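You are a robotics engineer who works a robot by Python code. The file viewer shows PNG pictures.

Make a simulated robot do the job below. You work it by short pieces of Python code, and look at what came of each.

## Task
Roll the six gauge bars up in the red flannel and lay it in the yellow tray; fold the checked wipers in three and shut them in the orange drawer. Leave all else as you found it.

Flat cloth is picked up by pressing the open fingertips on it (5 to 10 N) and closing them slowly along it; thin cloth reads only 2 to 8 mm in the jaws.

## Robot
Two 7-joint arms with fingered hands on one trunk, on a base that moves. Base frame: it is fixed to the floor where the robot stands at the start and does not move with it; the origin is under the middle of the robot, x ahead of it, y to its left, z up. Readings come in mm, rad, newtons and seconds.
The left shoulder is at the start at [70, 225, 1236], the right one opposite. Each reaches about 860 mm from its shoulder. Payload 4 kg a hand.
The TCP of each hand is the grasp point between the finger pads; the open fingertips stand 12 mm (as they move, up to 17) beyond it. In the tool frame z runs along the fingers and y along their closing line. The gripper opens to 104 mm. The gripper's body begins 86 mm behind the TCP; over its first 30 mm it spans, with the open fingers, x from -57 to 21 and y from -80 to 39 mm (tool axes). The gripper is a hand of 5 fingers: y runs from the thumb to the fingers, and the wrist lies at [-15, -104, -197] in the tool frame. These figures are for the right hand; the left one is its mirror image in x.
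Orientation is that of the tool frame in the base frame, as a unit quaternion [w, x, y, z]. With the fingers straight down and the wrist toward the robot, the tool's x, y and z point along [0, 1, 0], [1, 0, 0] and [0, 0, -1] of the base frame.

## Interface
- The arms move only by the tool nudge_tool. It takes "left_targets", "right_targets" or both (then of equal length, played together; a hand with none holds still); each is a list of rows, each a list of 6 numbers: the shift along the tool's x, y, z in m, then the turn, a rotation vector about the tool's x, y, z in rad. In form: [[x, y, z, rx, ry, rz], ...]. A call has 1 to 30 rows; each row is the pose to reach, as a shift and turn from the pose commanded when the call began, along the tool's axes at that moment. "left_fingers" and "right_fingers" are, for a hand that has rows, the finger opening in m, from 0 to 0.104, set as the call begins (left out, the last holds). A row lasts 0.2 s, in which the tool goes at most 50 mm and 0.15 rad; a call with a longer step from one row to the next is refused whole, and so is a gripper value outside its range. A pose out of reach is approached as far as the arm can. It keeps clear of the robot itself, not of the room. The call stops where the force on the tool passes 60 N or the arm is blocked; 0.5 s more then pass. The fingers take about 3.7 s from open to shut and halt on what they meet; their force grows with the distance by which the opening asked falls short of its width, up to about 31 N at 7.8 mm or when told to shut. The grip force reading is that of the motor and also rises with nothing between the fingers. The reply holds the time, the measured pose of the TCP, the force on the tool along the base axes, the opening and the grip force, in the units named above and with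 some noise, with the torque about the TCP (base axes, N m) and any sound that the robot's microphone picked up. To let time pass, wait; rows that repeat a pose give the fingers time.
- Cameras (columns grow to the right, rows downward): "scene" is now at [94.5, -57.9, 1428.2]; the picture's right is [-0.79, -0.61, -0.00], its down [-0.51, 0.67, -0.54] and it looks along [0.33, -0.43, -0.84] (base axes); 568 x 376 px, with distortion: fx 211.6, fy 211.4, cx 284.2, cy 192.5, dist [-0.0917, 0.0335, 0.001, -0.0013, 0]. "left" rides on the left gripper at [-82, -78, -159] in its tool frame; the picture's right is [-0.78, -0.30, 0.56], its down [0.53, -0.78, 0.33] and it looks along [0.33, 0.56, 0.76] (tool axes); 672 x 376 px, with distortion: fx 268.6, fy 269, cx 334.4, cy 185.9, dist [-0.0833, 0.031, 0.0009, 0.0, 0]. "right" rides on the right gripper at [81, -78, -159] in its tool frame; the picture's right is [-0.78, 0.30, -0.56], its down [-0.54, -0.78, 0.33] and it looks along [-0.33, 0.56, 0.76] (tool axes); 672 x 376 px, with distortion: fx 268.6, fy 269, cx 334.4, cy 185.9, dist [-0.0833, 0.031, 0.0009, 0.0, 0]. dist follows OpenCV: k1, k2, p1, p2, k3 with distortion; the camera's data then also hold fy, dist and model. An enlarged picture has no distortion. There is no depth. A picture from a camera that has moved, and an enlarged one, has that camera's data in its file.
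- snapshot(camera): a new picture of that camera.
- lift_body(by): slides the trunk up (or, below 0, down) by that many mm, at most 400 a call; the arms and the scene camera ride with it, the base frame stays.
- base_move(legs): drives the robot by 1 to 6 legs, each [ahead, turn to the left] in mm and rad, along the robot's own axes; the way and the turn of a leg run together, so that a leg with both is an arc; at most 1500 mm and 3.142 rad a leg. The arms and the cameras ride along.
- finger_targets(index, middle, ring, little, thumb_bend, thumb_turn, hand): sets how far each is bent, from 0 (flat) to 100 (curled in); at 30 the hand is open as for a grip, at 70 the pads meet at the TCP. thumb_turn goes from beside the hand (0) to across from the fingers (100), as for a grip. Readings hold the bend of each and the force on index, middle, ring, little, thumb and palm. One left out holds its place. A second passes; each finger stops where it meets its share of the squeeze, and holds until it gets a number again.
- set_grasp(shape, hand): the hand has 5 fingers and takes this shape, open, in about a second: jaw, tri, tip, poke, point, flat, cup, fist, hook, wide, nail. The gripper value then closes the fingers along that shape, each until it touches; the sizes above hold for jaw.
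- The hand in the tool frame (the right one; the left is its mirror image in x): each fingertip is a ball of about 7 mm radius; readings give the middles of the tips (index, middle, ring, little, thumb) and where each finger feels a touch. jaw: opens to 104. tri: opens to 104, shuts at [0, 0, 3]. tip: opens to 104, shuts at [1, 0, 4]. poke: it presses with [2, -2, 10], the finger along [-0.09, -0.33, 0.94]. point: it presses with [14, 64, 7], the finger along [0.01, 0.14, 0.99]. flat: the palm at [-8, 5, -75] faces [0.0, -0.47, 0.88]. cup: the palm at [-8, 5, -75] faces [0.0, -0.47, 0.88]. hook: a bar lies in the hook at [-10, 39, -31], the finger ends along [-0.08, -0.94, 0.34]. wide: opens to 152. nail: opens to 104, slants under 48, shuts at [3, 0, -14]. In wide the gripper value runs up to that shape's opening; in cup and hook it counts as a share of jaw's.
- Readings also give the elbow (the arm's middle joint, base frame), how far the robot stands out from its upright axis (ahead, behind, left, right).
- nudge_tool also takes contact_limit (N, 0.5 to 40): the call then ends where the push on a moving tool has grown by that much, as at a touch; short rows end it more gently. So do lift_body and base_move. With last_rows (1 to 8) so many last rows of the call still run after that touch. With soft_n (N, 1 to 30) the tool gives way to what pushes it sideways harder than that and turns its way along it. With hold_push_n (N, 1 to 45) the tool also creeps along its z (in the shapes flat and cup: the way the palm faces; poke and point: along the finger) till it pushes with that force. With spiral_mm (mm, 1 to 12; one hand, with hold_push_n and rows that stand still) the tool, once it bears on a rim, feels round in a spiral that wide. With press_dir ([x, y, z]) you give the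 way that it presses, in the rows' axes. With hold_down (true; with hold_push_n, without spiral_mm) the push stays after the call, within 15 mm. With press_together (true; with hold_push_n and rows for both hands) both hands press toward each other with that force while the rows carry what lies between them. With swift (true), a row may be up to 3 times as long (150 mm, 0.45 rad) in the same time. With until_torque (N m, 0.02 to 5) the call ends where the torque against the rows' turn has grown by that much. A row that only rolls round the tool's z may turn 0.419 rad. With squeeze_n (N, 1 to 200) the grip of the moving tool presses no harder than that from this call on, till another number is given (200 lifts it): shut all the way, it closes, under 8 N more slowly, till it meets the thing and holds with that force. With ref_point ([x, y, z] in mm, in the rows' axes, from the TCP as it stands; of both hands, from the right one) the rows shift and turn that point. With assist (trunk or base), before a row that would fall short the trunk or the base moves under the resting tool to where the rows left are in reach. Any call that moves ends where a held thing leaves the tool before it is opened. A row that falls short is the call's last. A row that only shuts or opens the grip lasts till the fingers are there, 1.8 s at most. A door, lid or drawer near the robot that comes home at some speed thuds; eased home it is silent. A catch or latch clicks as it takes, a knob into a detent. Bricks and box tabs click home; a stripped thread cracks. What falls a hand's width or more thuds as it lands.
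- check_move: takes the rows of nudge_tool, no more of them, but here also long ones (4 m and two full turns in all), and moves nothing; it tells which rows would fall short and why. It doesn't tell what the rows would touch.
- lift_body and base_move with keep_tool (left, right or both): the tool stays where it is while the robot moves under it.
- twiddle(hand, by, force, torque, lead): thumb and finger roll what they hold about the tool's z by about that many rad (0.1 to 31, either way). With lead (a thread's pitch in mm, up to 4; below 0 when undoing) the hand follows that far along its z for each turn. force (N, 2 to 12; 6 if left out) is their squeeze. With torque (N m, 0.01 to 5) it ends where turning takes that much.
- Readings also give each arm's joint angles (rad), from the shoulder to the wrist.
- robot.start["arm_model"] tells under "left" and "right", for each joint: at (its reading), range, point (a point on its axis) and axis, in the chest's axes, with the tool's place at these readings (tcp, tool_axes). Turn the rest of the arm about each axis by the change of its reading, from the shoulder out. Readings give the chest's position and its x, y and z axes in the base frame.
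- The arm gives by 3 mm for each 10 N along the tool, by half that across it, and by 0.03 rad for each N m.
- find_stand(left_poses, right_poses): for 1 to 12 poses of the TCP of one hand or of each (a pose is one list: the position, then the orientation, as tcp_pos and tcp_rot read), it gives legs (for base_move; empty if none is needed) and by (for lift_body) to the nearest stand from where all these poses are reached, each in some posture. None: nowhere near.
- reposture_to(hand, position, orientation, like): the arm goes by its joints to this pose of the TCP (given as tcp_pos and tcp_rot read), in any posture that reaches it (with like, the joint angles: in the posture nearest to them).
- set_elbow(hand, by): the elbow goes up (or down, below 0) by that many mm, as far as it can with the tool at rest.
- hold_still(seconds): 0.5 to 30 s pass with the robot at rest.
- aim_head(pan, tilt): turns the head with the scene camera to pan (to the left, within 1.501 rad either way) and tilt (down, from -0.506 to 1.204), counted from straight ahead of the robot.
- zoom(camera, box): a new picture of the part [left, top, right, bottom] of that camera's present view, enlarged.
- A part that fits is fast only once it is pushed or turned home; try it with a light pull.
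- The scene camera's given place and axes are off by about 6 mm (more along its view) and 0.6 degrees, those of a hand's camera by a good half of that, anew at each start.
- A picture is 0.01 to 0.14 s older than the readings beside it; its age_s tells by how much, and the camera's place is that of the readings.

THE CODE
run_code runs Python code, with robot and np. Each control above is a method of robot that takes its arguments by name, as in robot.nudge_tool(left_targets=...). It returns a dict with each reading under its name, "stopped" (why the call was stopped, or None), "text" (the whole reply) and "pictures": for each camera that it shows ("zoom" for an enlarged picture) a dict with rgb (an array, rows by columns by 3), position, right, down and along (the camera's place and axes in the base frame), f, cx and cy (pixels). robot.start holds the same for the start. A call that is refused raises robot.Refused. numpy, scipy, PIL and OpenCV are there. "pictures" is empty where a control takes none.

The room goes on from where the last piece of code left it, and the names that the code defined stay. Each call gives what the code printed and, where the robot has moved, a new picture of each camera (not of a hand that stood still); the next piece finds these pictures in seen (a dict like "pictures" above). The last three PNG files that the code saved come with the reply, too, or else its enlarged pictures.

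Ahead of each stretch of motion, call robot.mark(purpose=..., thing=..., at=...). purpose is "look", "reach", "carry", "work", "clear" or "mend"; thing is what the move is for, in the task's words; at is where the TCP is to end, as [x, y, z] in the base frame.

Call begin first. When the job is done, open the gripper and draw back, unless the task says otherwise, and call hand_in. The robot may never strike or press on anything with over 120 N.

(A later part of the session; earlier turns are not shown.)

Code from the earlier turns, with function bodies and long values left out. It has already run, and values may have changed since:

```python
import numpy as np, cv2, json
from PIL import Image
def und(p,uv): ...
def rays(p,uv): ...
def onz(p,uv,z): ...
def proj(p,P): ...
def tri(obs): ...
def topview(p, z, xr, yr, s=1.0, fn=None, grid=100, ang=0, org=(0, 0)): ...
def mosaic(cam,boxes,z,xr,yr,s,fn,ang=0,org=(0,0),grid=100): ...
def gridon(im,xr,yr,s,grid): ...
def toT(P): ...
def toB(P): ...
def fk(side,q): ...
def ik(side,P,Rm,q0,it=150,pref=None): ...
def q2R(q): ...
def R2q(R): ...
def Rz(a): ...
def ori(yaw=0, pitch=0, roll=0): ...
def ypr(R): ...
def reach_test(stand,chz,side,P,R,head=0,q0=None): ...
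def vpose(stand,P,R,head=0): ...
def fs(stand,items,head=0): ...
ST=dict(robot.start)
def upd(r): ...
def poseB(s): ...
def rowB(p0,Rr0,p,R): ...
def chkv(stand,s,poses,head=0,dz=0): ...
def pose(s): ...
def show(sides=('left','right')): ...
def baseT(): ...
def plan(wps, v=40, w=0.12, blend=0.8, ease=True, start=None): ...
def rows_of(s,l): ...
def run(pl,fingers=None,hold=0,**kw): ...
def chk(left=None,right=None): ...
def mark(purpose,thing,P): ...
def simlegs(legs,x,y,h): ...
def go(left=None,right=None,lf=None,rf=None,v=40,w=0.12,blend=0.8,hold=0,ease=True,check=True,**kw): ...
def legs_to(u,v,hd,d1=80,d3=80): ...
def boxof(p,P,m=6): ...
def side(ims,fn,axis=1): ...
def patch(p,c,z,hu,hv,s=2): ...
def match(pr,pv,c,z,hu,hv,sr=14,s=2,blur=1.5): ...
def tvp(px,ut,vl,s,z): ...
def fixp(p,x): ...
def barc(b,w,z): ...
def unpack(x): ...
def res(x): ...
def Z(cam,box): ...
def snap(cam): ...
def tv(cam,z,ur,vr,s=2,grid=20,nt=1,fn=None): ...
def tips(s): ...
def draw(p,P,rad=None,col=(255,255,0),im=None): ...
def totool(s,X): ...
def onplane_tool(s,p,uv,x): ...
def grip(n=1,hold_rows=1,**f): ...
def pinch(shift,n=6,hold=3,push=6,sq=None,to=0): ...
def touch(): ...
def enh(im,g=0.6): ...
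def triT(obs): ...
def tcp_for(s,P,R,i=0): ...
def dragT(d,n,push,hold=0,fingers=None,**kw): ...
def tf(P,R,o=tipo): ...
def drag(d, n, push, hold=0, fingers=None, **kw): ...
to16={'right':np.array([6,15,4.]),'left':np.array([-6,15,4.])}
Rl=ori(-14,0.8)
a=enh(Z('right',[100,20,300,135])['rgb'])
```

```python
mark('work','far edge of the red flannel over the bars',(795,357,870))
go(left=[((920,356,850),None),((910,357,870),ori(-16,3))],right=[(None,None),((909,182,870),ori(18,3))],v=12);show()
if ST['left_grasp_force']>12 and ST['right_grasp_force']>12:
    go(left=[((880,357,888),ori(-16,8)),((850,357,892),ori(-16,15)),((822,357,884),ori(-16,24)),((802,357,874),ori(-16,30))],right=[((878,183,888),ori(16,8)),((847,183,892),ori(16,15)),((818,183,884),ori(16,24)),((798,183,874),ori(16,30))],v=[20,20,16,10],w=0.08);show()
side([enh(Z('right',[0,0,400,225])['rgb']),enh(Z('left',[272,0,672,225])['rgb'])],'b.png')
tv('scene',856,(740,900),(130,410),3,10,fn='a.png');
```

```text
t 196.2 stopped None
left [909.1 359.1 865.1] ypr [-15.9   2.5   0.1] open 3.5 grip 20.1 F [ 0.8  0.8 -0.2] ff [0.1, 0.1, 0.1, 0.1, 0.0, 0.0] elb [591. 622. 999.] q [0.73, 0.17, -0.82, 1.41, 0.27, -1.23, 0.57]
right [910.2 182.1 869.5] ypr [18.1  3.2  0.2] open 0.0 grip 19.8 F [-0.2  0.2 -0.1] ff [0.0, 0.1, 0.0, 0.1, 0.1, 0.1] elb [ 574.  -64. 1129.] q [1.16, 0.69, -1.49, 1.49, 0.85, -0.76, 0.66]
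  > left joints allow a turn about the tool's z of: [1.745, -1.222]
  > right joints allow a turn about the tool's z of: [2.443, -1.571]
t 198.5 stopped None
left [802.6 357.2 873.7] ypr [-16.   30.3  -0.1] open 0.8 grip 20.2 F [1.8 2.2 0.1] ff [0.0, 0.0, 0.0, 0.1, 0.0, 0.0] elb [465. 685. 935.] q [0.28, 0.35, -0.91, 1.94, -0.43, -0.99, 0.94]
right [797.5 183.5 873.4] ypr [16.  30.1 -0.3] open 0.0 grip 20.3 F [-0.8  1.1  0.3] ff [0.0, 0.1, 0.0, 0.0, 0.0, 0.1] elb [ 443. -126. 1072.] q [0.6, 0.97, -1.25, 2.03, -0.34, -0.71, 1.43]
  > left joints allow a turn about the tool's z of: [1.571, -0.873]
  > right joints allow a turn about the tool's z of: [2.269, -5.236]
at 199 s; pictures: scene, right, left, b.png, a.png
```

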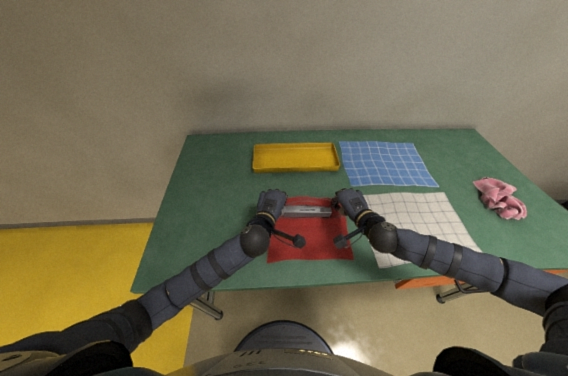

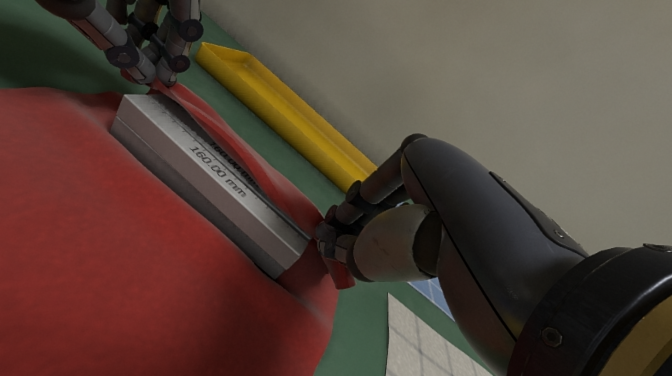

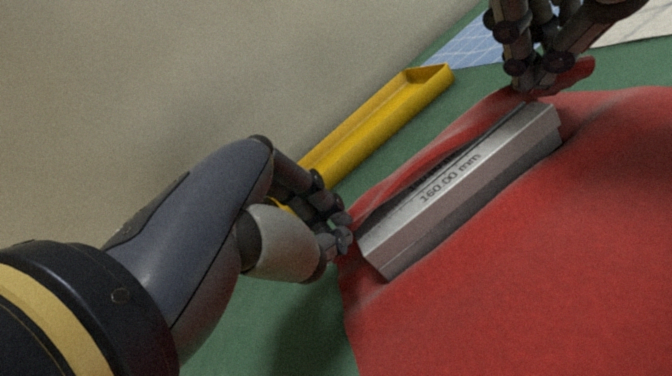

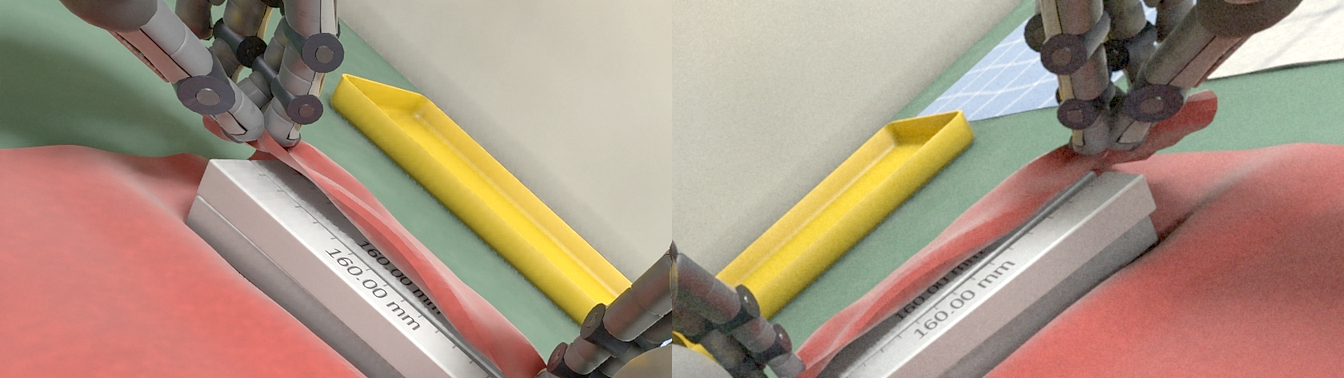

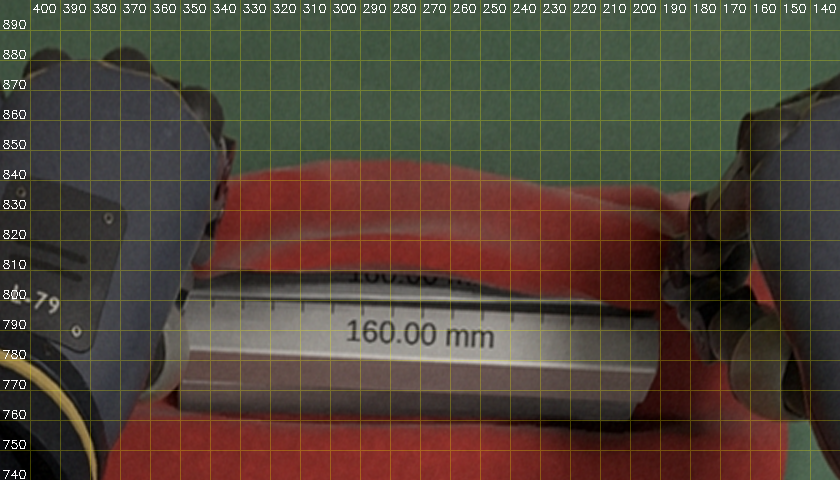

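```python
Rl,Rr=ori(-18,-6),ori(18,-6)
pL=tcp_for('left',(806,344,868),Rl);pR=tcp_for('right',(803,198,868),Rr)
go(left=[(pL,Rl)],right=[(pR,Rr)],v=10,w=0.1);show()
a={}
for s in('left','right'):
    a[s+'_targets']=[[0,-0.008*min(1,(i+1)/3),0,0,0,0] for i in range(6)];a[s+'_fingers']=0.016
upd(robot.nudge_tool(**a,hold_push_n=3));show();touch();print(tips('left')[[0,1,4]],tips('right')[[0,1,4]])
side([enh(Z('right',[60,20,360,290])['rgb']),enh(Z('left',[312,20,612,290])['rgb'])],'b.png')
```

```text
t 204.4 stopped None
left [798.1 352.1 872.3] ypr [-17.9  -6.3   0.2] open 0.8 grip 19.5 F [ 0.6  0.1 -1.2] ff [0.1, 0.0, 0.0, 0.0, 0.1, 0.1] elb [559. 632. 972.] q [0.6, 0.2, -0.84, 1.74, 0.28, -1.55, 0.63]
right [800.6 192.6 873. ] ypr [18.3 -6.2  0.2] open 0.0 grip 20.3 F [ 0.6 -0.5  0.2] ff [0.0, 0.0, 0.1, 0.0, 0.0, 0.1] elb [ 544.  -94. 1130.] q [1.12, 0.81, -1.48, 1.85, 0.83, -1.03, 0.81]
  > left joints allow a turn about the tool's z of: [2.618, -0.873]
  > right joints allow a turn about the tool's z of: [2.443, -3.316]
t 206.0 stopped None
left [790.5 354.3 870.4] ypr [-17.9  -6.2   0.2] open 16.4 grip 0.2 F [0.3 0.6 0.3] ff [0.2, 0.1, 0.0, 0.1, 0.1, 0.0] elb [554. 635. 969.] q [0.58, 0.21, -0.84, 1.77, 0.27, -1.56, 0.64]
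right [793.1 189.9 872.1] ypr [18.3 -6.2  0.2] open 14.0 grip 0.0 F [ 0.3 -0.5  0.5] ff [0.0, 0.0, 0.1, 0.1, 0.1, 0.0] elb [ 539.  -99. 1130.] q [1.11, 0.83, -1.48, 1.87, 0.81, -1.03, 0.82]
  > left joints allow a turn about the tool's z of: [2.967, -0.873]
  > right joints allow a turn about the tool's z of: [2.443, -3.316]
   left_wrist_torque: [-0.07, 0.05, 0.32]
   right_wrist_torque: [0.05, -0.13, -0.12]
[[801.6  344.09 864.56]
 [807.63 360.42 864.63]
 [775.29 359.22 869.92]] [[804.43 200.29 866.28]
 [810.37 184.03 866.66]
 [777.88 184.25 871.23]]
at 206 s; pictures: scene, right, left, b.png
```

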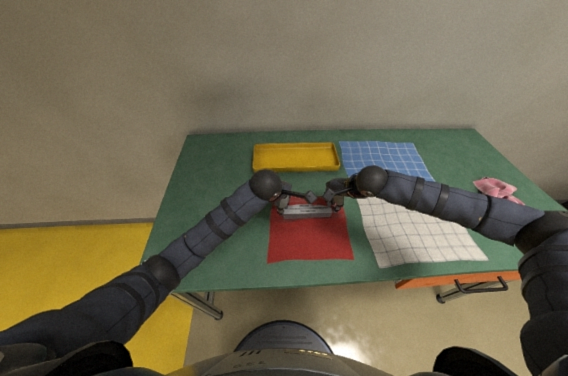

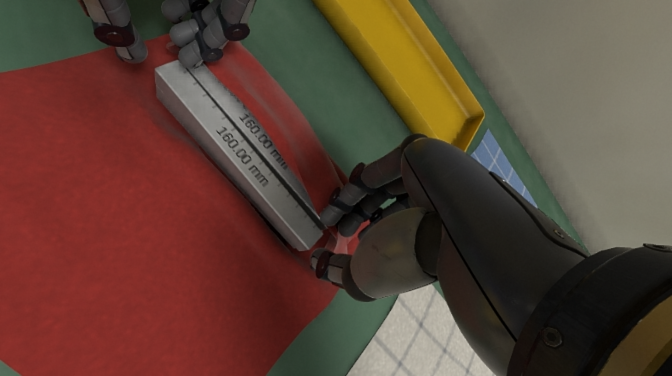

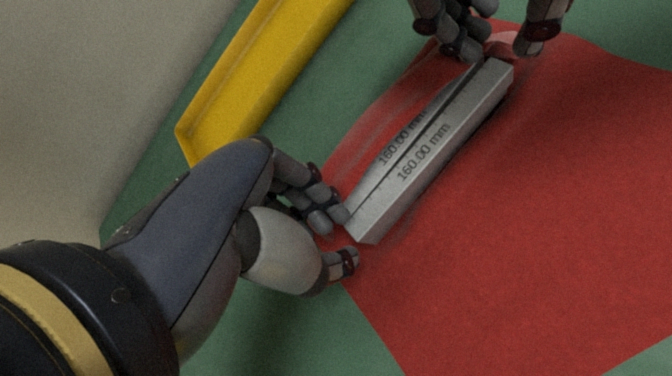

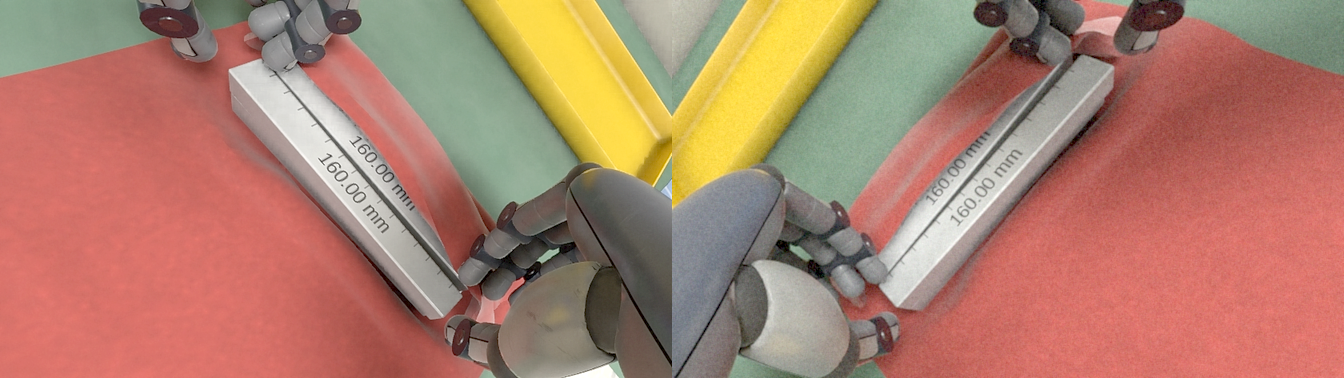

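```python
side([enh(Z('right',[180,30,340,240])['rgb']),enh(Z('left',[320,30,480,230])['rgb'])],'b.png')
Image.fromarray(enh(Z('scene',[272,188,345,222])['rgb'])).save('a.png')
side([enh(tv('left',859,(760,900),(150,390),3,10)),enh(tv('right',859,(760,900),(150,390),3,10))],'c.png')
```

```text
at 206 s; pictures: b.png, a.png, c.png
```

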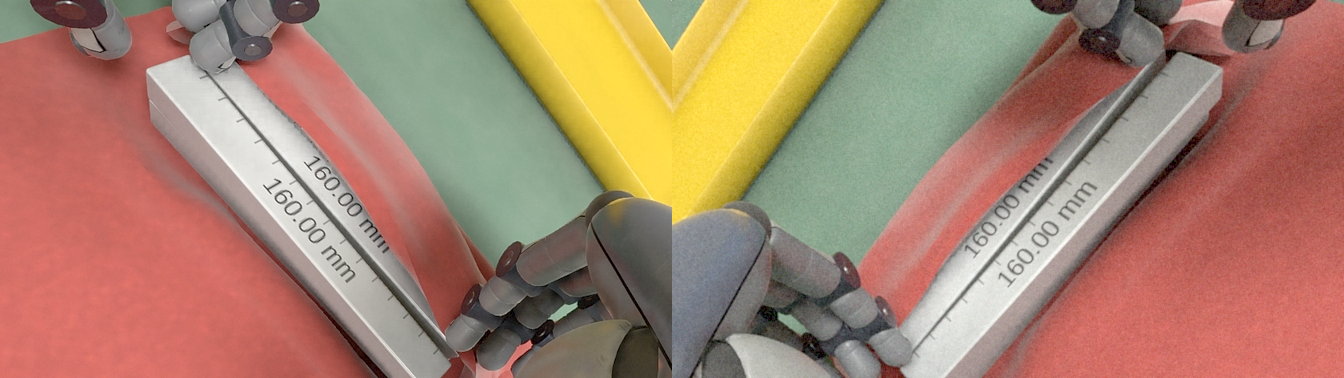

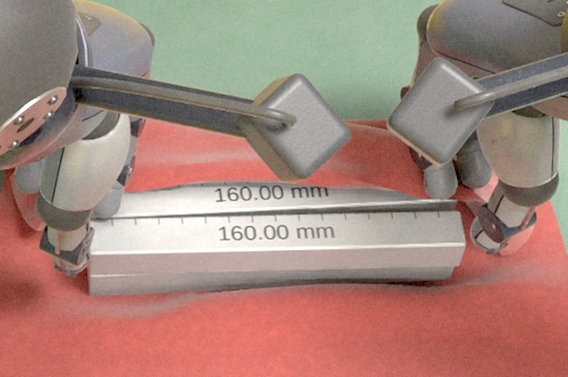

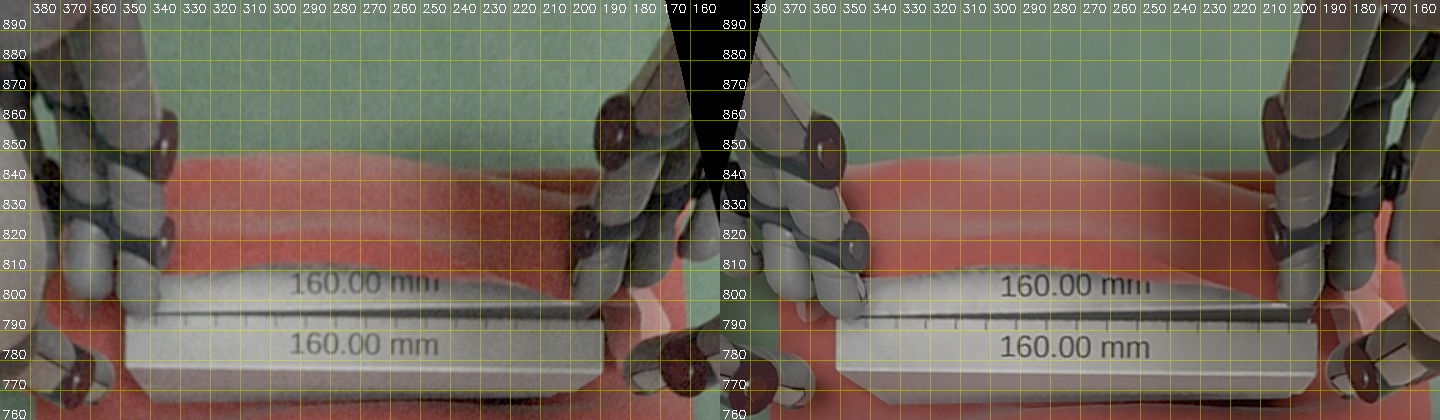

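```python
Rr=ori(0,-25);o60=np.array([6,37,4.])
mark('mend','hem of the red flannel',tf((866,290,880),Rr,o60))
go(left=[((790,356,890),None),((850,440,905),ori(-30,0)),((900,505,890),ori(-40,0))],right=[((793,190,890),None),((815,200,915),ori(10,-15)),(tf((868,285,888),Rr,o60),Rr)],rf=60,v=[12,35,30]);show()
side([enh(tv('scene',859,(760,900),(150,390),3,10)),enh(tv('right',859,(760,900),(150,390),3,10))],'c.png')
Image.fromarray(enh(Z('left',[470,0,672,200])['rgb'])).save('b.png');print(tips('right'))
```

```text
t 208.4 stopped None
left [900.  505.1 889.8] ypr [-40.2   0.1  -0.1] open 16.4 grip 0.0 F [ 2.2  0.3 -0.8] ff [0.1, 0.0, 0.0, 0.0, 0.0, 0.1] elb [ 567.  736. 1020.] q [0.69, 0.52, -0.62, 1.52, 0.87, -1.19, -0.14]
right [835.8 279.1 906.6] ypr [  0.1 -24.9  -0. ] open 58.1 grip 0.0 F [ 1.5 -0.4 -0.2] ff [0.1, 0.0, 0.0, 0.0, 0.1, 0.1] elb [ 632.   21. 1143.] q [1.26, 0.39, -1.43, 1.42, 1.11, -1.43, 0.98]
  > left joints allow a turn about the tool's z of: [1.571, -2.443]
  > right joints allow a turn about the tool's z of: [1.571, -1.745]
[[867.88 284.86 886.88]
 [867.41 268.26 887.45]
 [869.75 251.27 891.46]
 [876.32 236.29 900.34]
 [800.84 279.01 919.61]]
at 208 s; pictures: scene, right, left, c.png, b.png
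```

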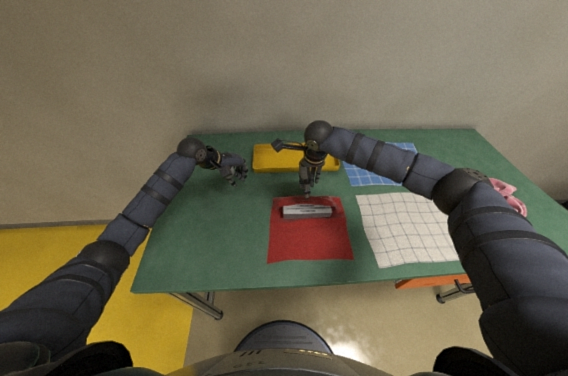

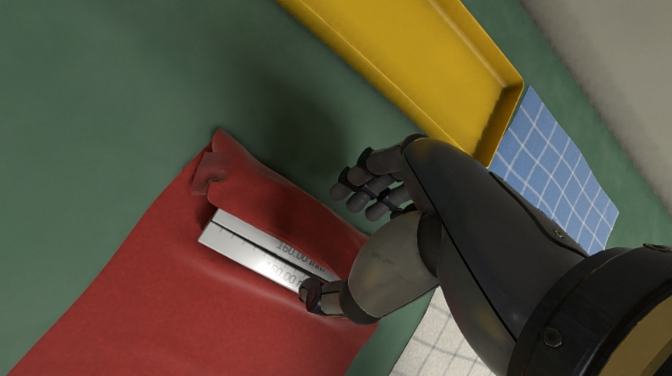

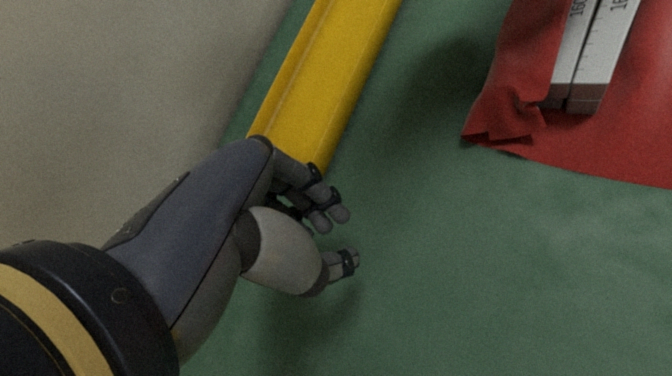

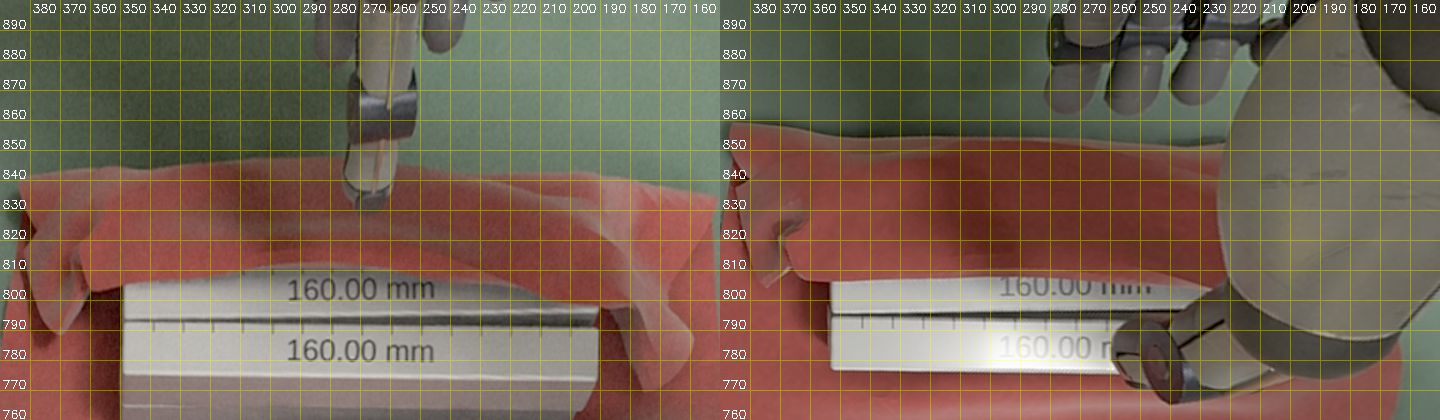

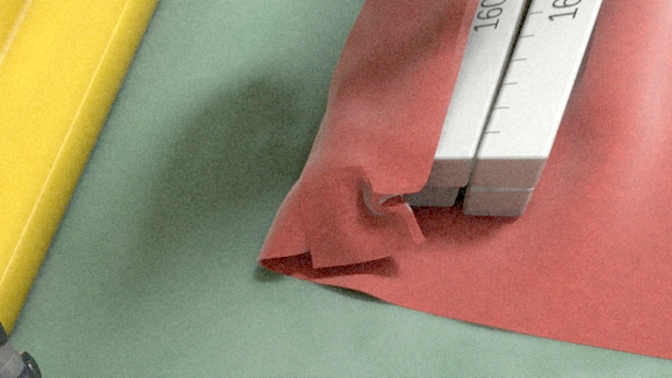

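```python
to24={'right':np.array([6,19,4.]),'left':np.array([-6,19,4.])}
Rl,Rr=ori(-38,-12),ori(38,-12)
go(right=[(tf((850,220,895),Rr,to24['right']),Rr),(tf((829,213,885),Rr,to24['right']),Rr)],left=[(tf((880,430,895),Rl,to24['left']),Rl),(tf((829,329,885),Rl,to24['left']),Rl)],lf=24,rf=24,v=30,w=0.1)
go(right=[(tf((829,213,869),Rr,to24['right']),Rr)],left=[(tf((829,329,869),Rl,to24['left']),Rl)],v=8)
grip(n=7,left=24,right=24,hold_push_n=3);show();print(tips('left')[[0,1,4]],tips('right')[[0,1,4]])
side([enh(Z('right',[160,20,380,290])['rgb']),enh(Z('left',[292,20,512,290])['rgb'])],'b.png')
```

```text
t 214.4 stopped None
left [818.5 344.3 872. ] ypr [-37.7 -11.8   0.2] open 23.0 grip 0.0 F [ 0.4 -0.5  3.7] ff [0.0, 0.0, 0.0, 0.0, 0.0, 0.0] elb [ 595.  630. 1004.] q [0.75, 0.2, -0.87, 1.55, 0.58, -1.47, 0.28]
right [816.8 196.3 871. ] ypr [ 38.1 -11.8   0.2] open 22.6 grip 0.1 F [0.5 1.1 2.6] ff [0.0, 0.0, 0.0, 0.0, 0.1, 0.0] elb [ 564.  -75. 1130.] q [1.14, 0.73, -1.43, 1.65, 1.15, -1.02, 0.23]
  > left joints allow a turn about the tool's z of: [1.745, -1.222]
  > right joints allow a turn about the tool's z of: [1.745, -2.094]
[[828.61 327.74 863.9 ]
 [838.89 342.41 865.35]
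 [802.2  357.32 873.91]] [[826.63 211.61 863.35]
 [837.02 197.89 863.46]
 [800.98 183.37 872.08]]
at 215 s; pictures: scene, right, left, b.png
```

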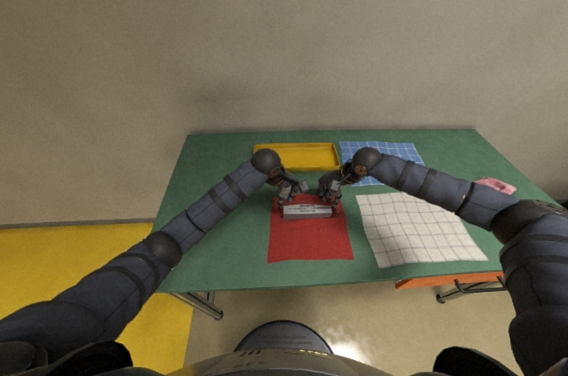

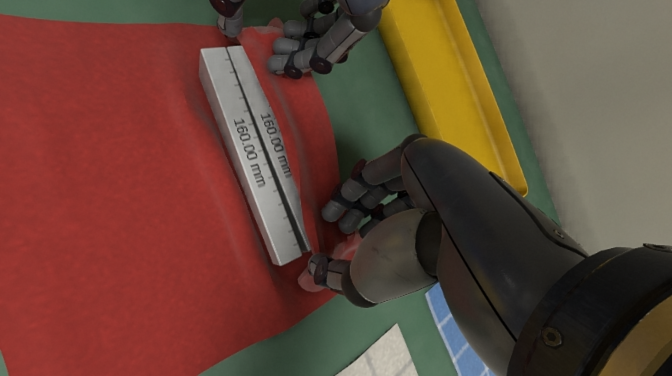

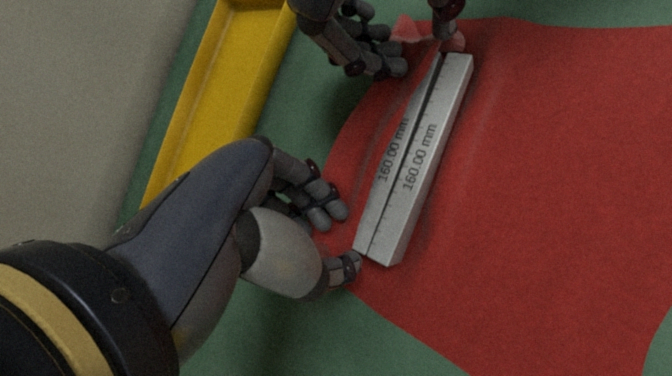

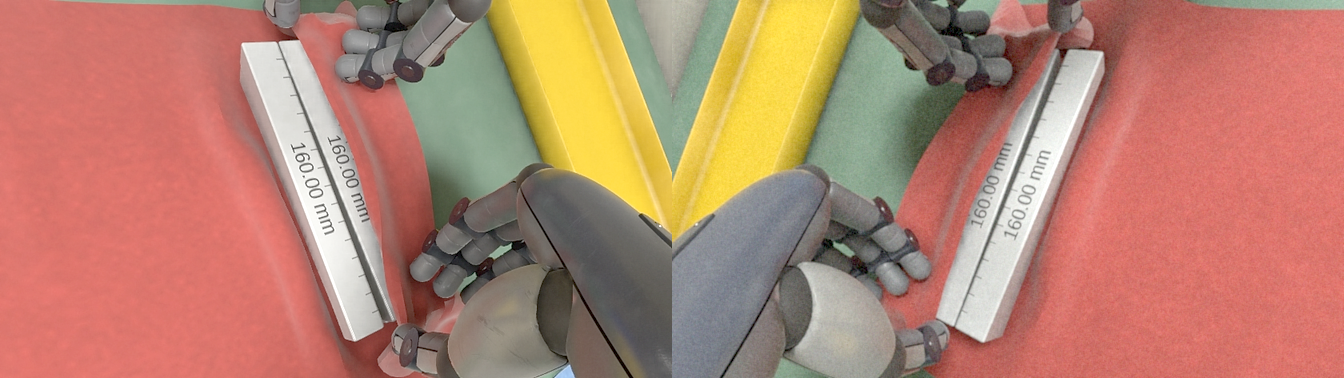

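```python
def drag2(d,n,push,hold=0,**kw):
    a={}
    for s,D in d.items():
        p,R=pose(s);t=R.T@np.array(D,float)/1000
        a[s+'_targets']=[[float(x) for x in t*min(1,(i+1)/n)]+[0,0,0] for i in range(n+hold)]
    pd=R.T@np.array([0,0,-1.]);pd[0]=0
    return upd(robot.nudge_tool(**a,hold_push_n=push,press_dir=[float(x) for x in pd/np.linalg.norm(pd)],**kw))
mark('work','hem of the red flannel over the bars',(775,345,872))
drag2({'left':(-24,0,0),'right':(-24,0,0)},6,3);show();print(tips('left')[0],tips('right')[0])
side([enh(Z('right',[160,20,380,290])['rgb']),enh(Z('left',[292,20,512,290])['rgb'])],'b.png')
side([enh(tv('left',857,(740,880),(150,390),3,10)),enh(tv('right',857,(740,880),(150,390),3,10))],'c.png')
```

```text
t 216.4 stopped None
left [795.2 345.3 872.5] ypr [-37.6 -11.7  -0.1] open 21.8 grip 0.1 F [ 1.5 -2.1  4.1] ff [3.3, 0.0, 0.1, 0.0, 0.1, 0.0] elb [585. 639. 996.] q [0.71, 0.22, -0.88, 1.65, 0.56, -1.5, 0.33]
right [793.3 195.6 868.1] ypr [ 38.1 -11.9   0.4] open 22.6 grip 0.1 F [1.5 0.  0.3] ff [0.0, 0.0, 0.1, 0.0, 0.1, 0.0] elb [ 552.  -86. 1128.] q [1.12, 0.78, -1.43, 1.74, 1.1, -1.02, 0.29]
  > left joints allow a turn about the tool's z of: [1.92, -1.222]
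  > right joints allow a turn about the tool's z of: [1.745, -2.967]
[805.44 329.72 865.16] [803.07 211.   860.43]
at 217 s; pictures: scene, right, left, b.png, c.png
```

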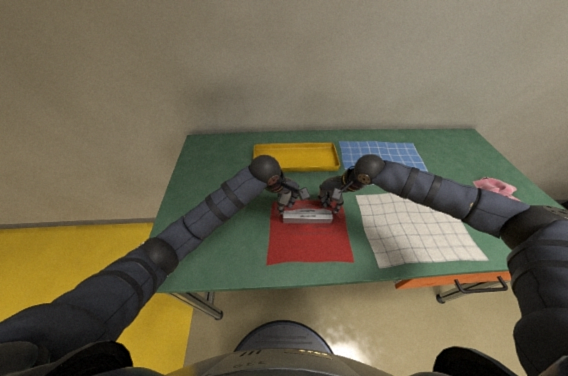

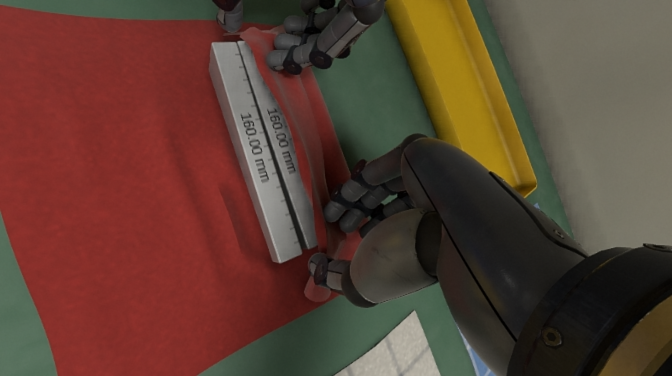

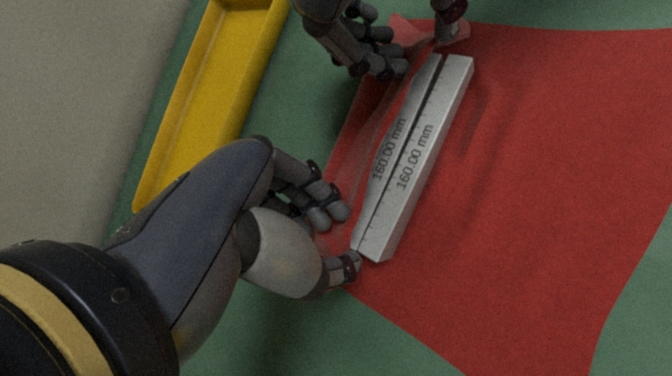

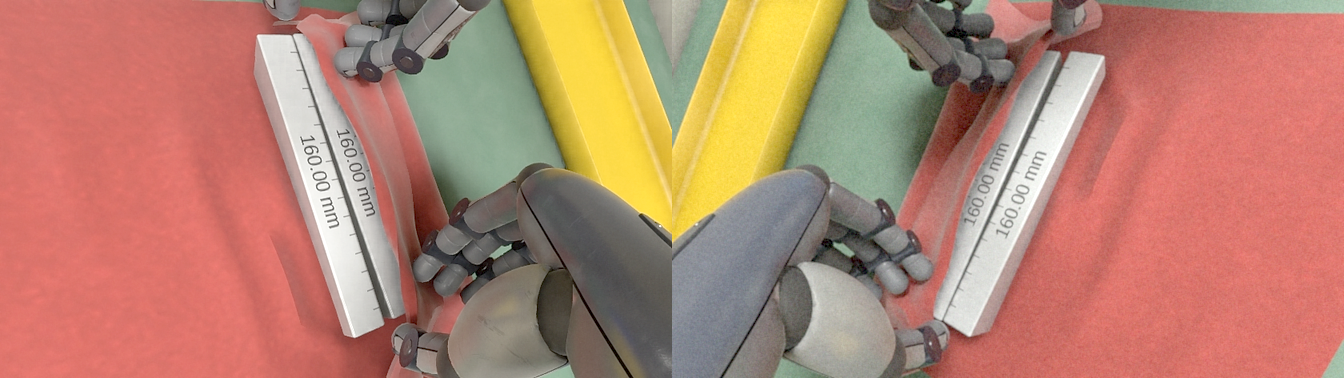

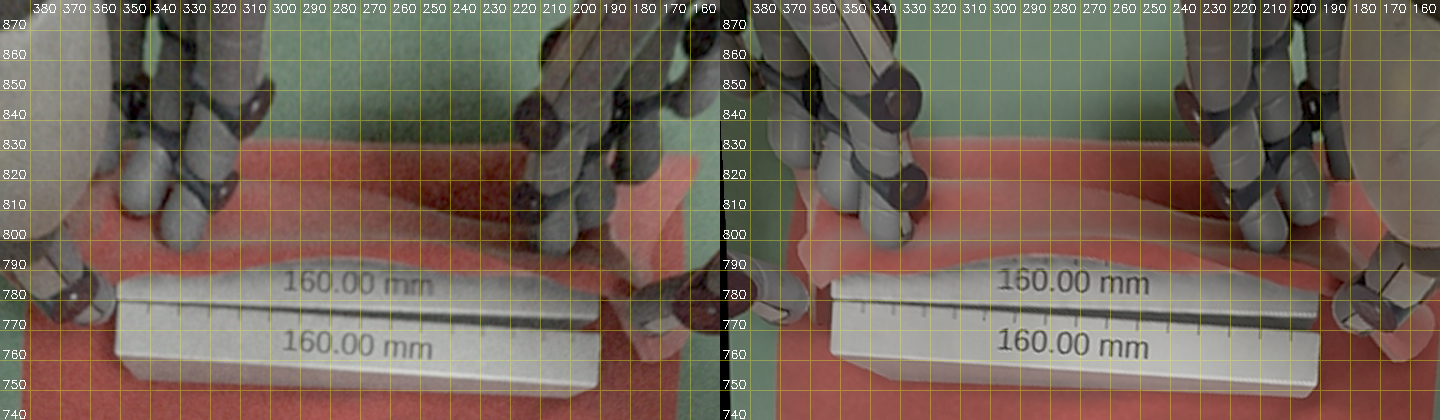

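```python
Image.fromarray(enh(Z('scene',[272,195,345,232])['rgb'])).save('a.png')
side([enh(Z('right',[250,215,340,290])['rgb']),enh(Z('left',[335,215,425,290])['rgb'])],'b.png')
tv('scene',856,(600,900),(120,420),2.5,20,fn='c.png');
```

```text
at 217 s; pictures: a.png, b.png, c.png
```

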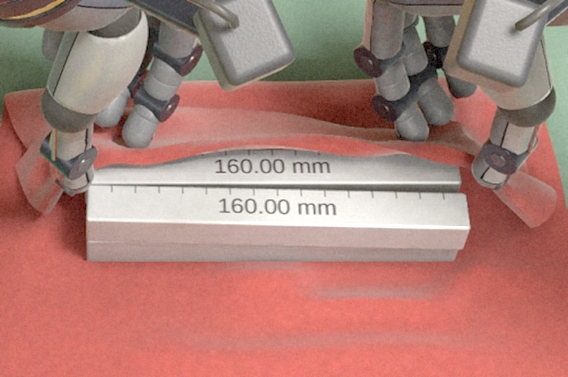

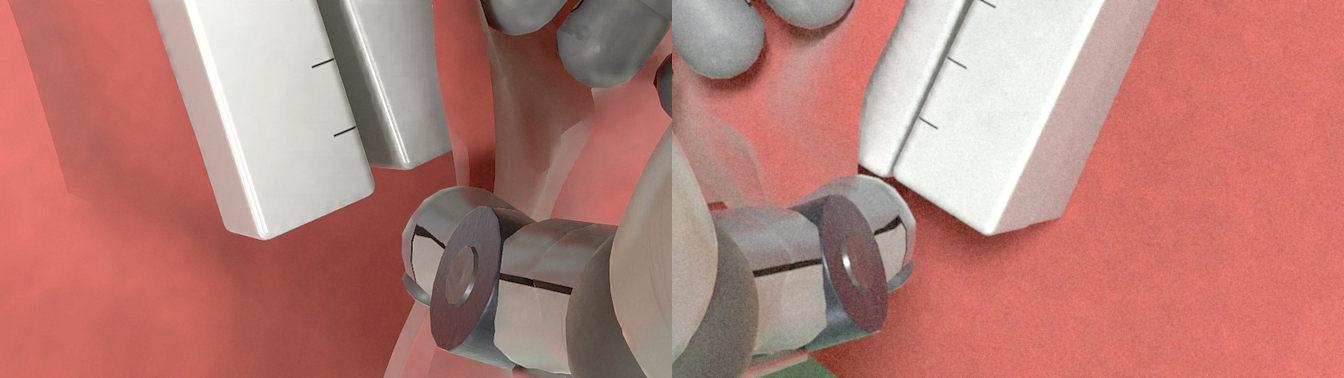

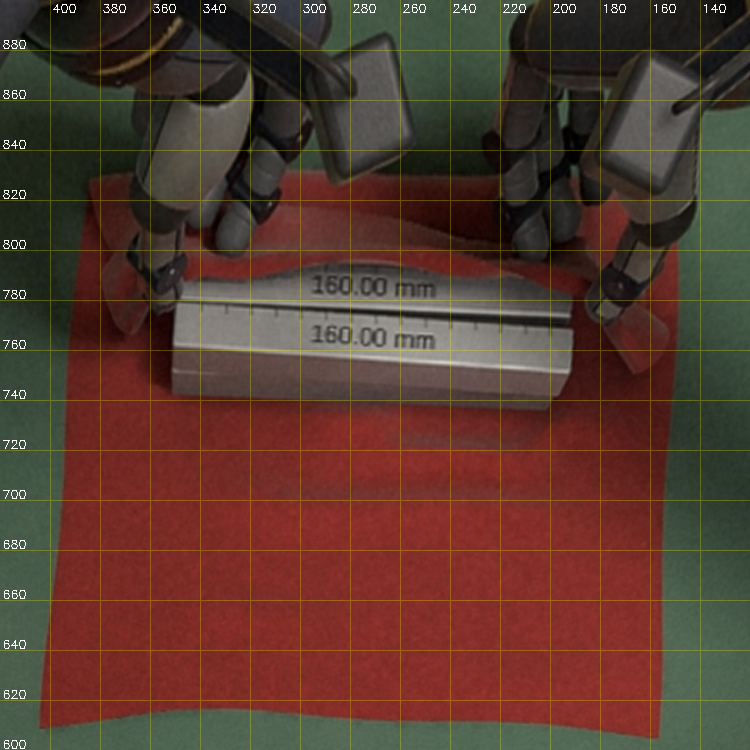

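```python
to26={'right':np.array([6,20,4.]),'left':np.array([-6,20,4.])}
Rl,Rr=ori(-30,1),ori(30,1)
mark('mend','far end of the red flannel',tf((809,320,865),Rl,to26['left']))
pl,pr=pose('left')[0],pose('right')[0]
go(left=[(pl+[2,0,14],None),(tf((809,320,878),Rl,to26['left']),Rl),(tf((809,320,867),Rl,to26['left']),Rl)],right=[(pr+[3,0,18],None),(tf((807,222,878),Rr,to26['right']),Rr),(tf((807,222,867),Rr,to26['right']),Rr)],lf=26,rf=26,v=[7,15,6],w=0.08)
grip(n=4,left=26,right=26,hold_push_n=3);show();print(tips('left')[[0,1,4]],tips('right')[[0,1,4]])
side([enh(Z('right',[160,20,380,290])['rgb']),enh(Z('left',[292,20,512,290])['rgb'])],'b.png')
```

```text
t 219.8 stopped None
left [793.8 334.8 868.7] ypr [-30.3   0.8  -0.1] open 25.4 grip 0.1 F [0.3 0.3 3.6] ff [0.1, 0.1, 0.0, 0.0, 4.0, 0.1] elb [550. 652. 971.] q [0.58, 0.26, -0.88, 1.79, 0.33, -1.35, 0.5]
right [792.3 207.  869.8] ypr [30.3  1.  -0.2] open 24.6 grip 0.0 F [1.3 1.5 1.5] ff [0.1, 0.0, 0.0, 0.0, 0.1, 0.0] elb [ 521. -104. 1111.] q [0.99, 0.86, -1.38, 1.9, 0.78, -0.87, 0.6]
  > left joints allow a turn about the tool's z of: [3.316, -1.222]
  > right joints allow a turn about the tool's z of: [2.443, -3.316]
[[809.26 319.94 864.3 ]
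 [816.53 333.99 865.05]
 [775.69 345.58 865.31]] [[807.09 222.27 866.32]
 [816.27 207.6  866.1 ]
 [774.2  196.3  866.25]]
at 220 s; pictures: scene, right, left, b.png
```

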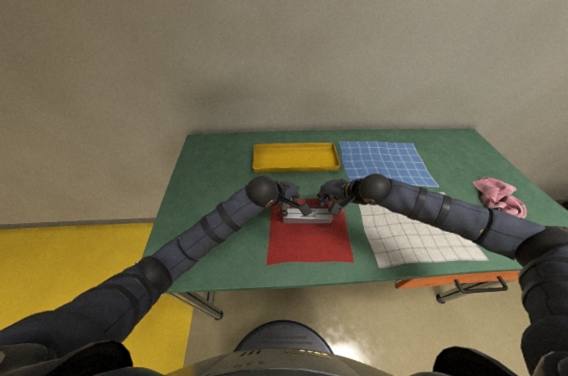

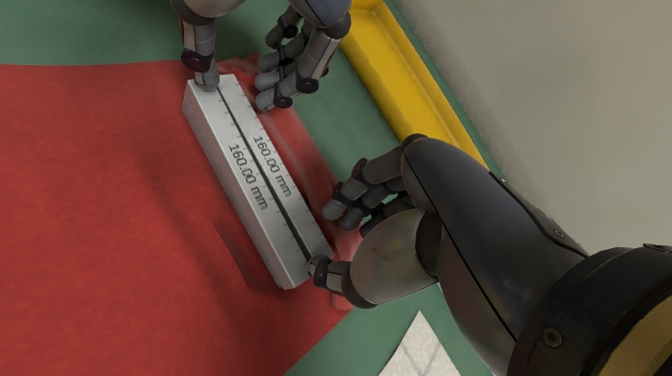

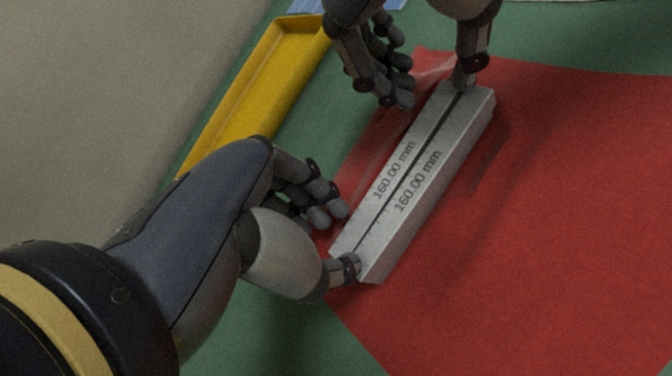

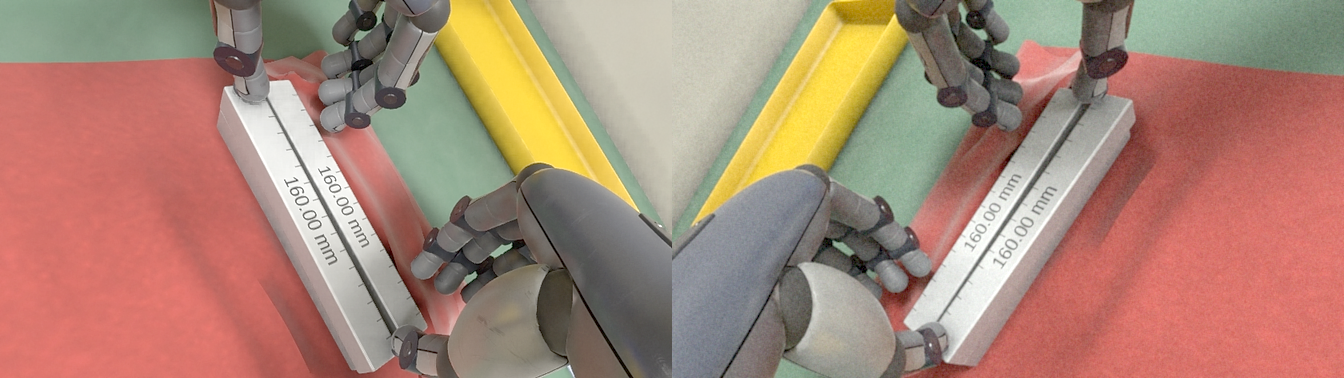

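```python
side([enh(tv('left',850,(740,880),(150,390),3,10)),enh(tv('right',850,(740,880),(150,390),3,10))],'c.png')
side([enh(Z('right',[205,45,305,125])['rgb']),enh(Z('left',[380,40,480,120])['rgb'])],'b.png')
Image.fromarray(enh(Z('scene',[272,195,345,232])['rgb'])).save('a.png')
```

```text
at 220 s; pictures: c.png, b.png, a.png
```

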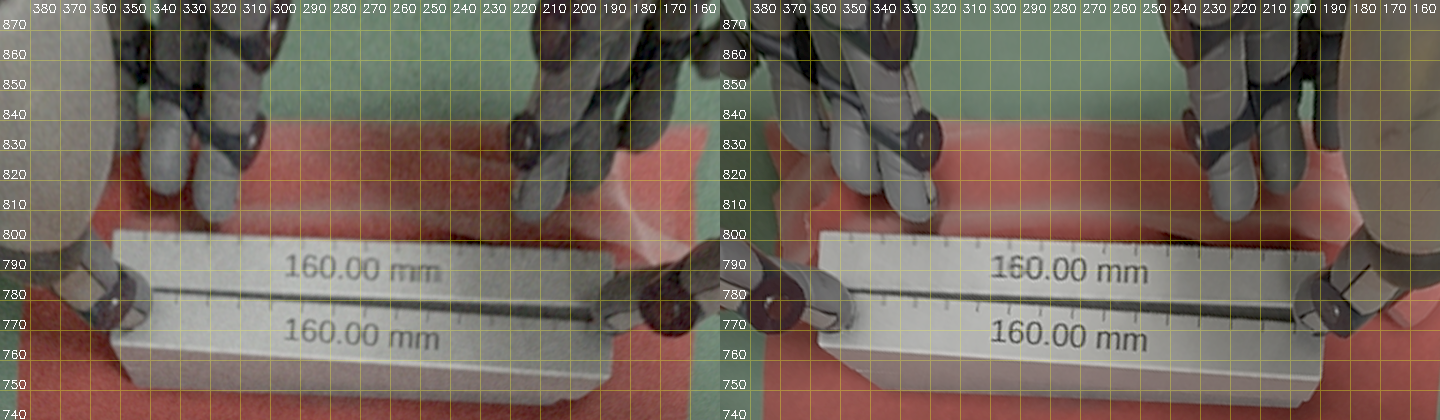

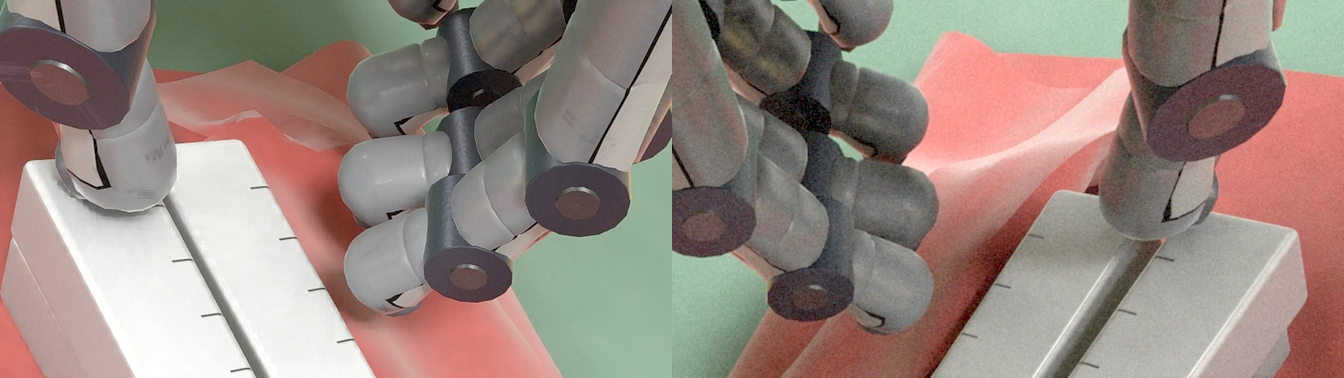

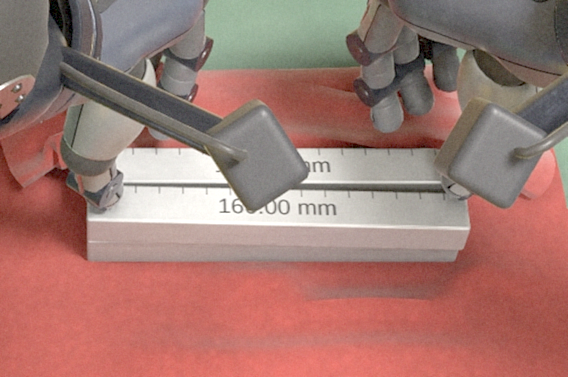

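```python
to80={'right':np.array([6,47,4.]),'left':np.array([-6,47,4.])}
Rl,Rr=ori(-36,-20),ori(36,-20)
pl,pr=pose('left')[0],pose('right')[0]
go(left=[(pl+[0,0,18],None)],right=[(pr+[0,0,18],None)],v=9)
go(left=[(tf((830,328,882),Rl,to80['left']),Rl)],right=[(tf((826,214,882),Rr,to80['right']),Rr)],lf=80,rf=80,v=10,w=0.05);show()
side([enh(tv('left',843,(740,880),(150,390),3,10)),enh(tv('right',843,(740,880),(150,390),3,10))],'c.png')
Image.fromarray(enh(tv('scene',843,(740,880),(130,410),3,10))).save('a.png')
print(toT(snap('left')['position']),toT(snap('right')['position']))
```

```text
t 223.3 stopped None
left [798.8 358.  901.9] ypr [-36.1 -20.2  -0.1] open 81.9 grip 0.0 F [ 0.8 -1.4 -1. ] ff [0.0, 0.0, 0.1, 0.0, 0.0, 0.0] elb [ 616.  633. 1029.] q [0.85, 0.21, -0.92, 1.56, 0.7, -1.65, 0.37]
right [794.6 184.  901.9] ypr [ 35.5 -19.8  -0.5] open 82.7 grip 0.0 F [0.1 0.5 0.4] ff [0.0, 0.0, 0.1, 0.0, 0.0, 0.0] elb [ 569.  -76. 1144.] q [1.2, 0.73, -1.4, 1.7, 1.19, -1.24, 0.3]
  > left joints allow a turn about the tool's z of: [1.745, -1.571]
  > right joints allow a turn about the tool's z of: [1.571, -1.92]
[ 733.05  302.35 1080.41] [ 726.9   238.57 1077.39]
at 223 s; pictures: scene, right, left, c.png, a.png
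```

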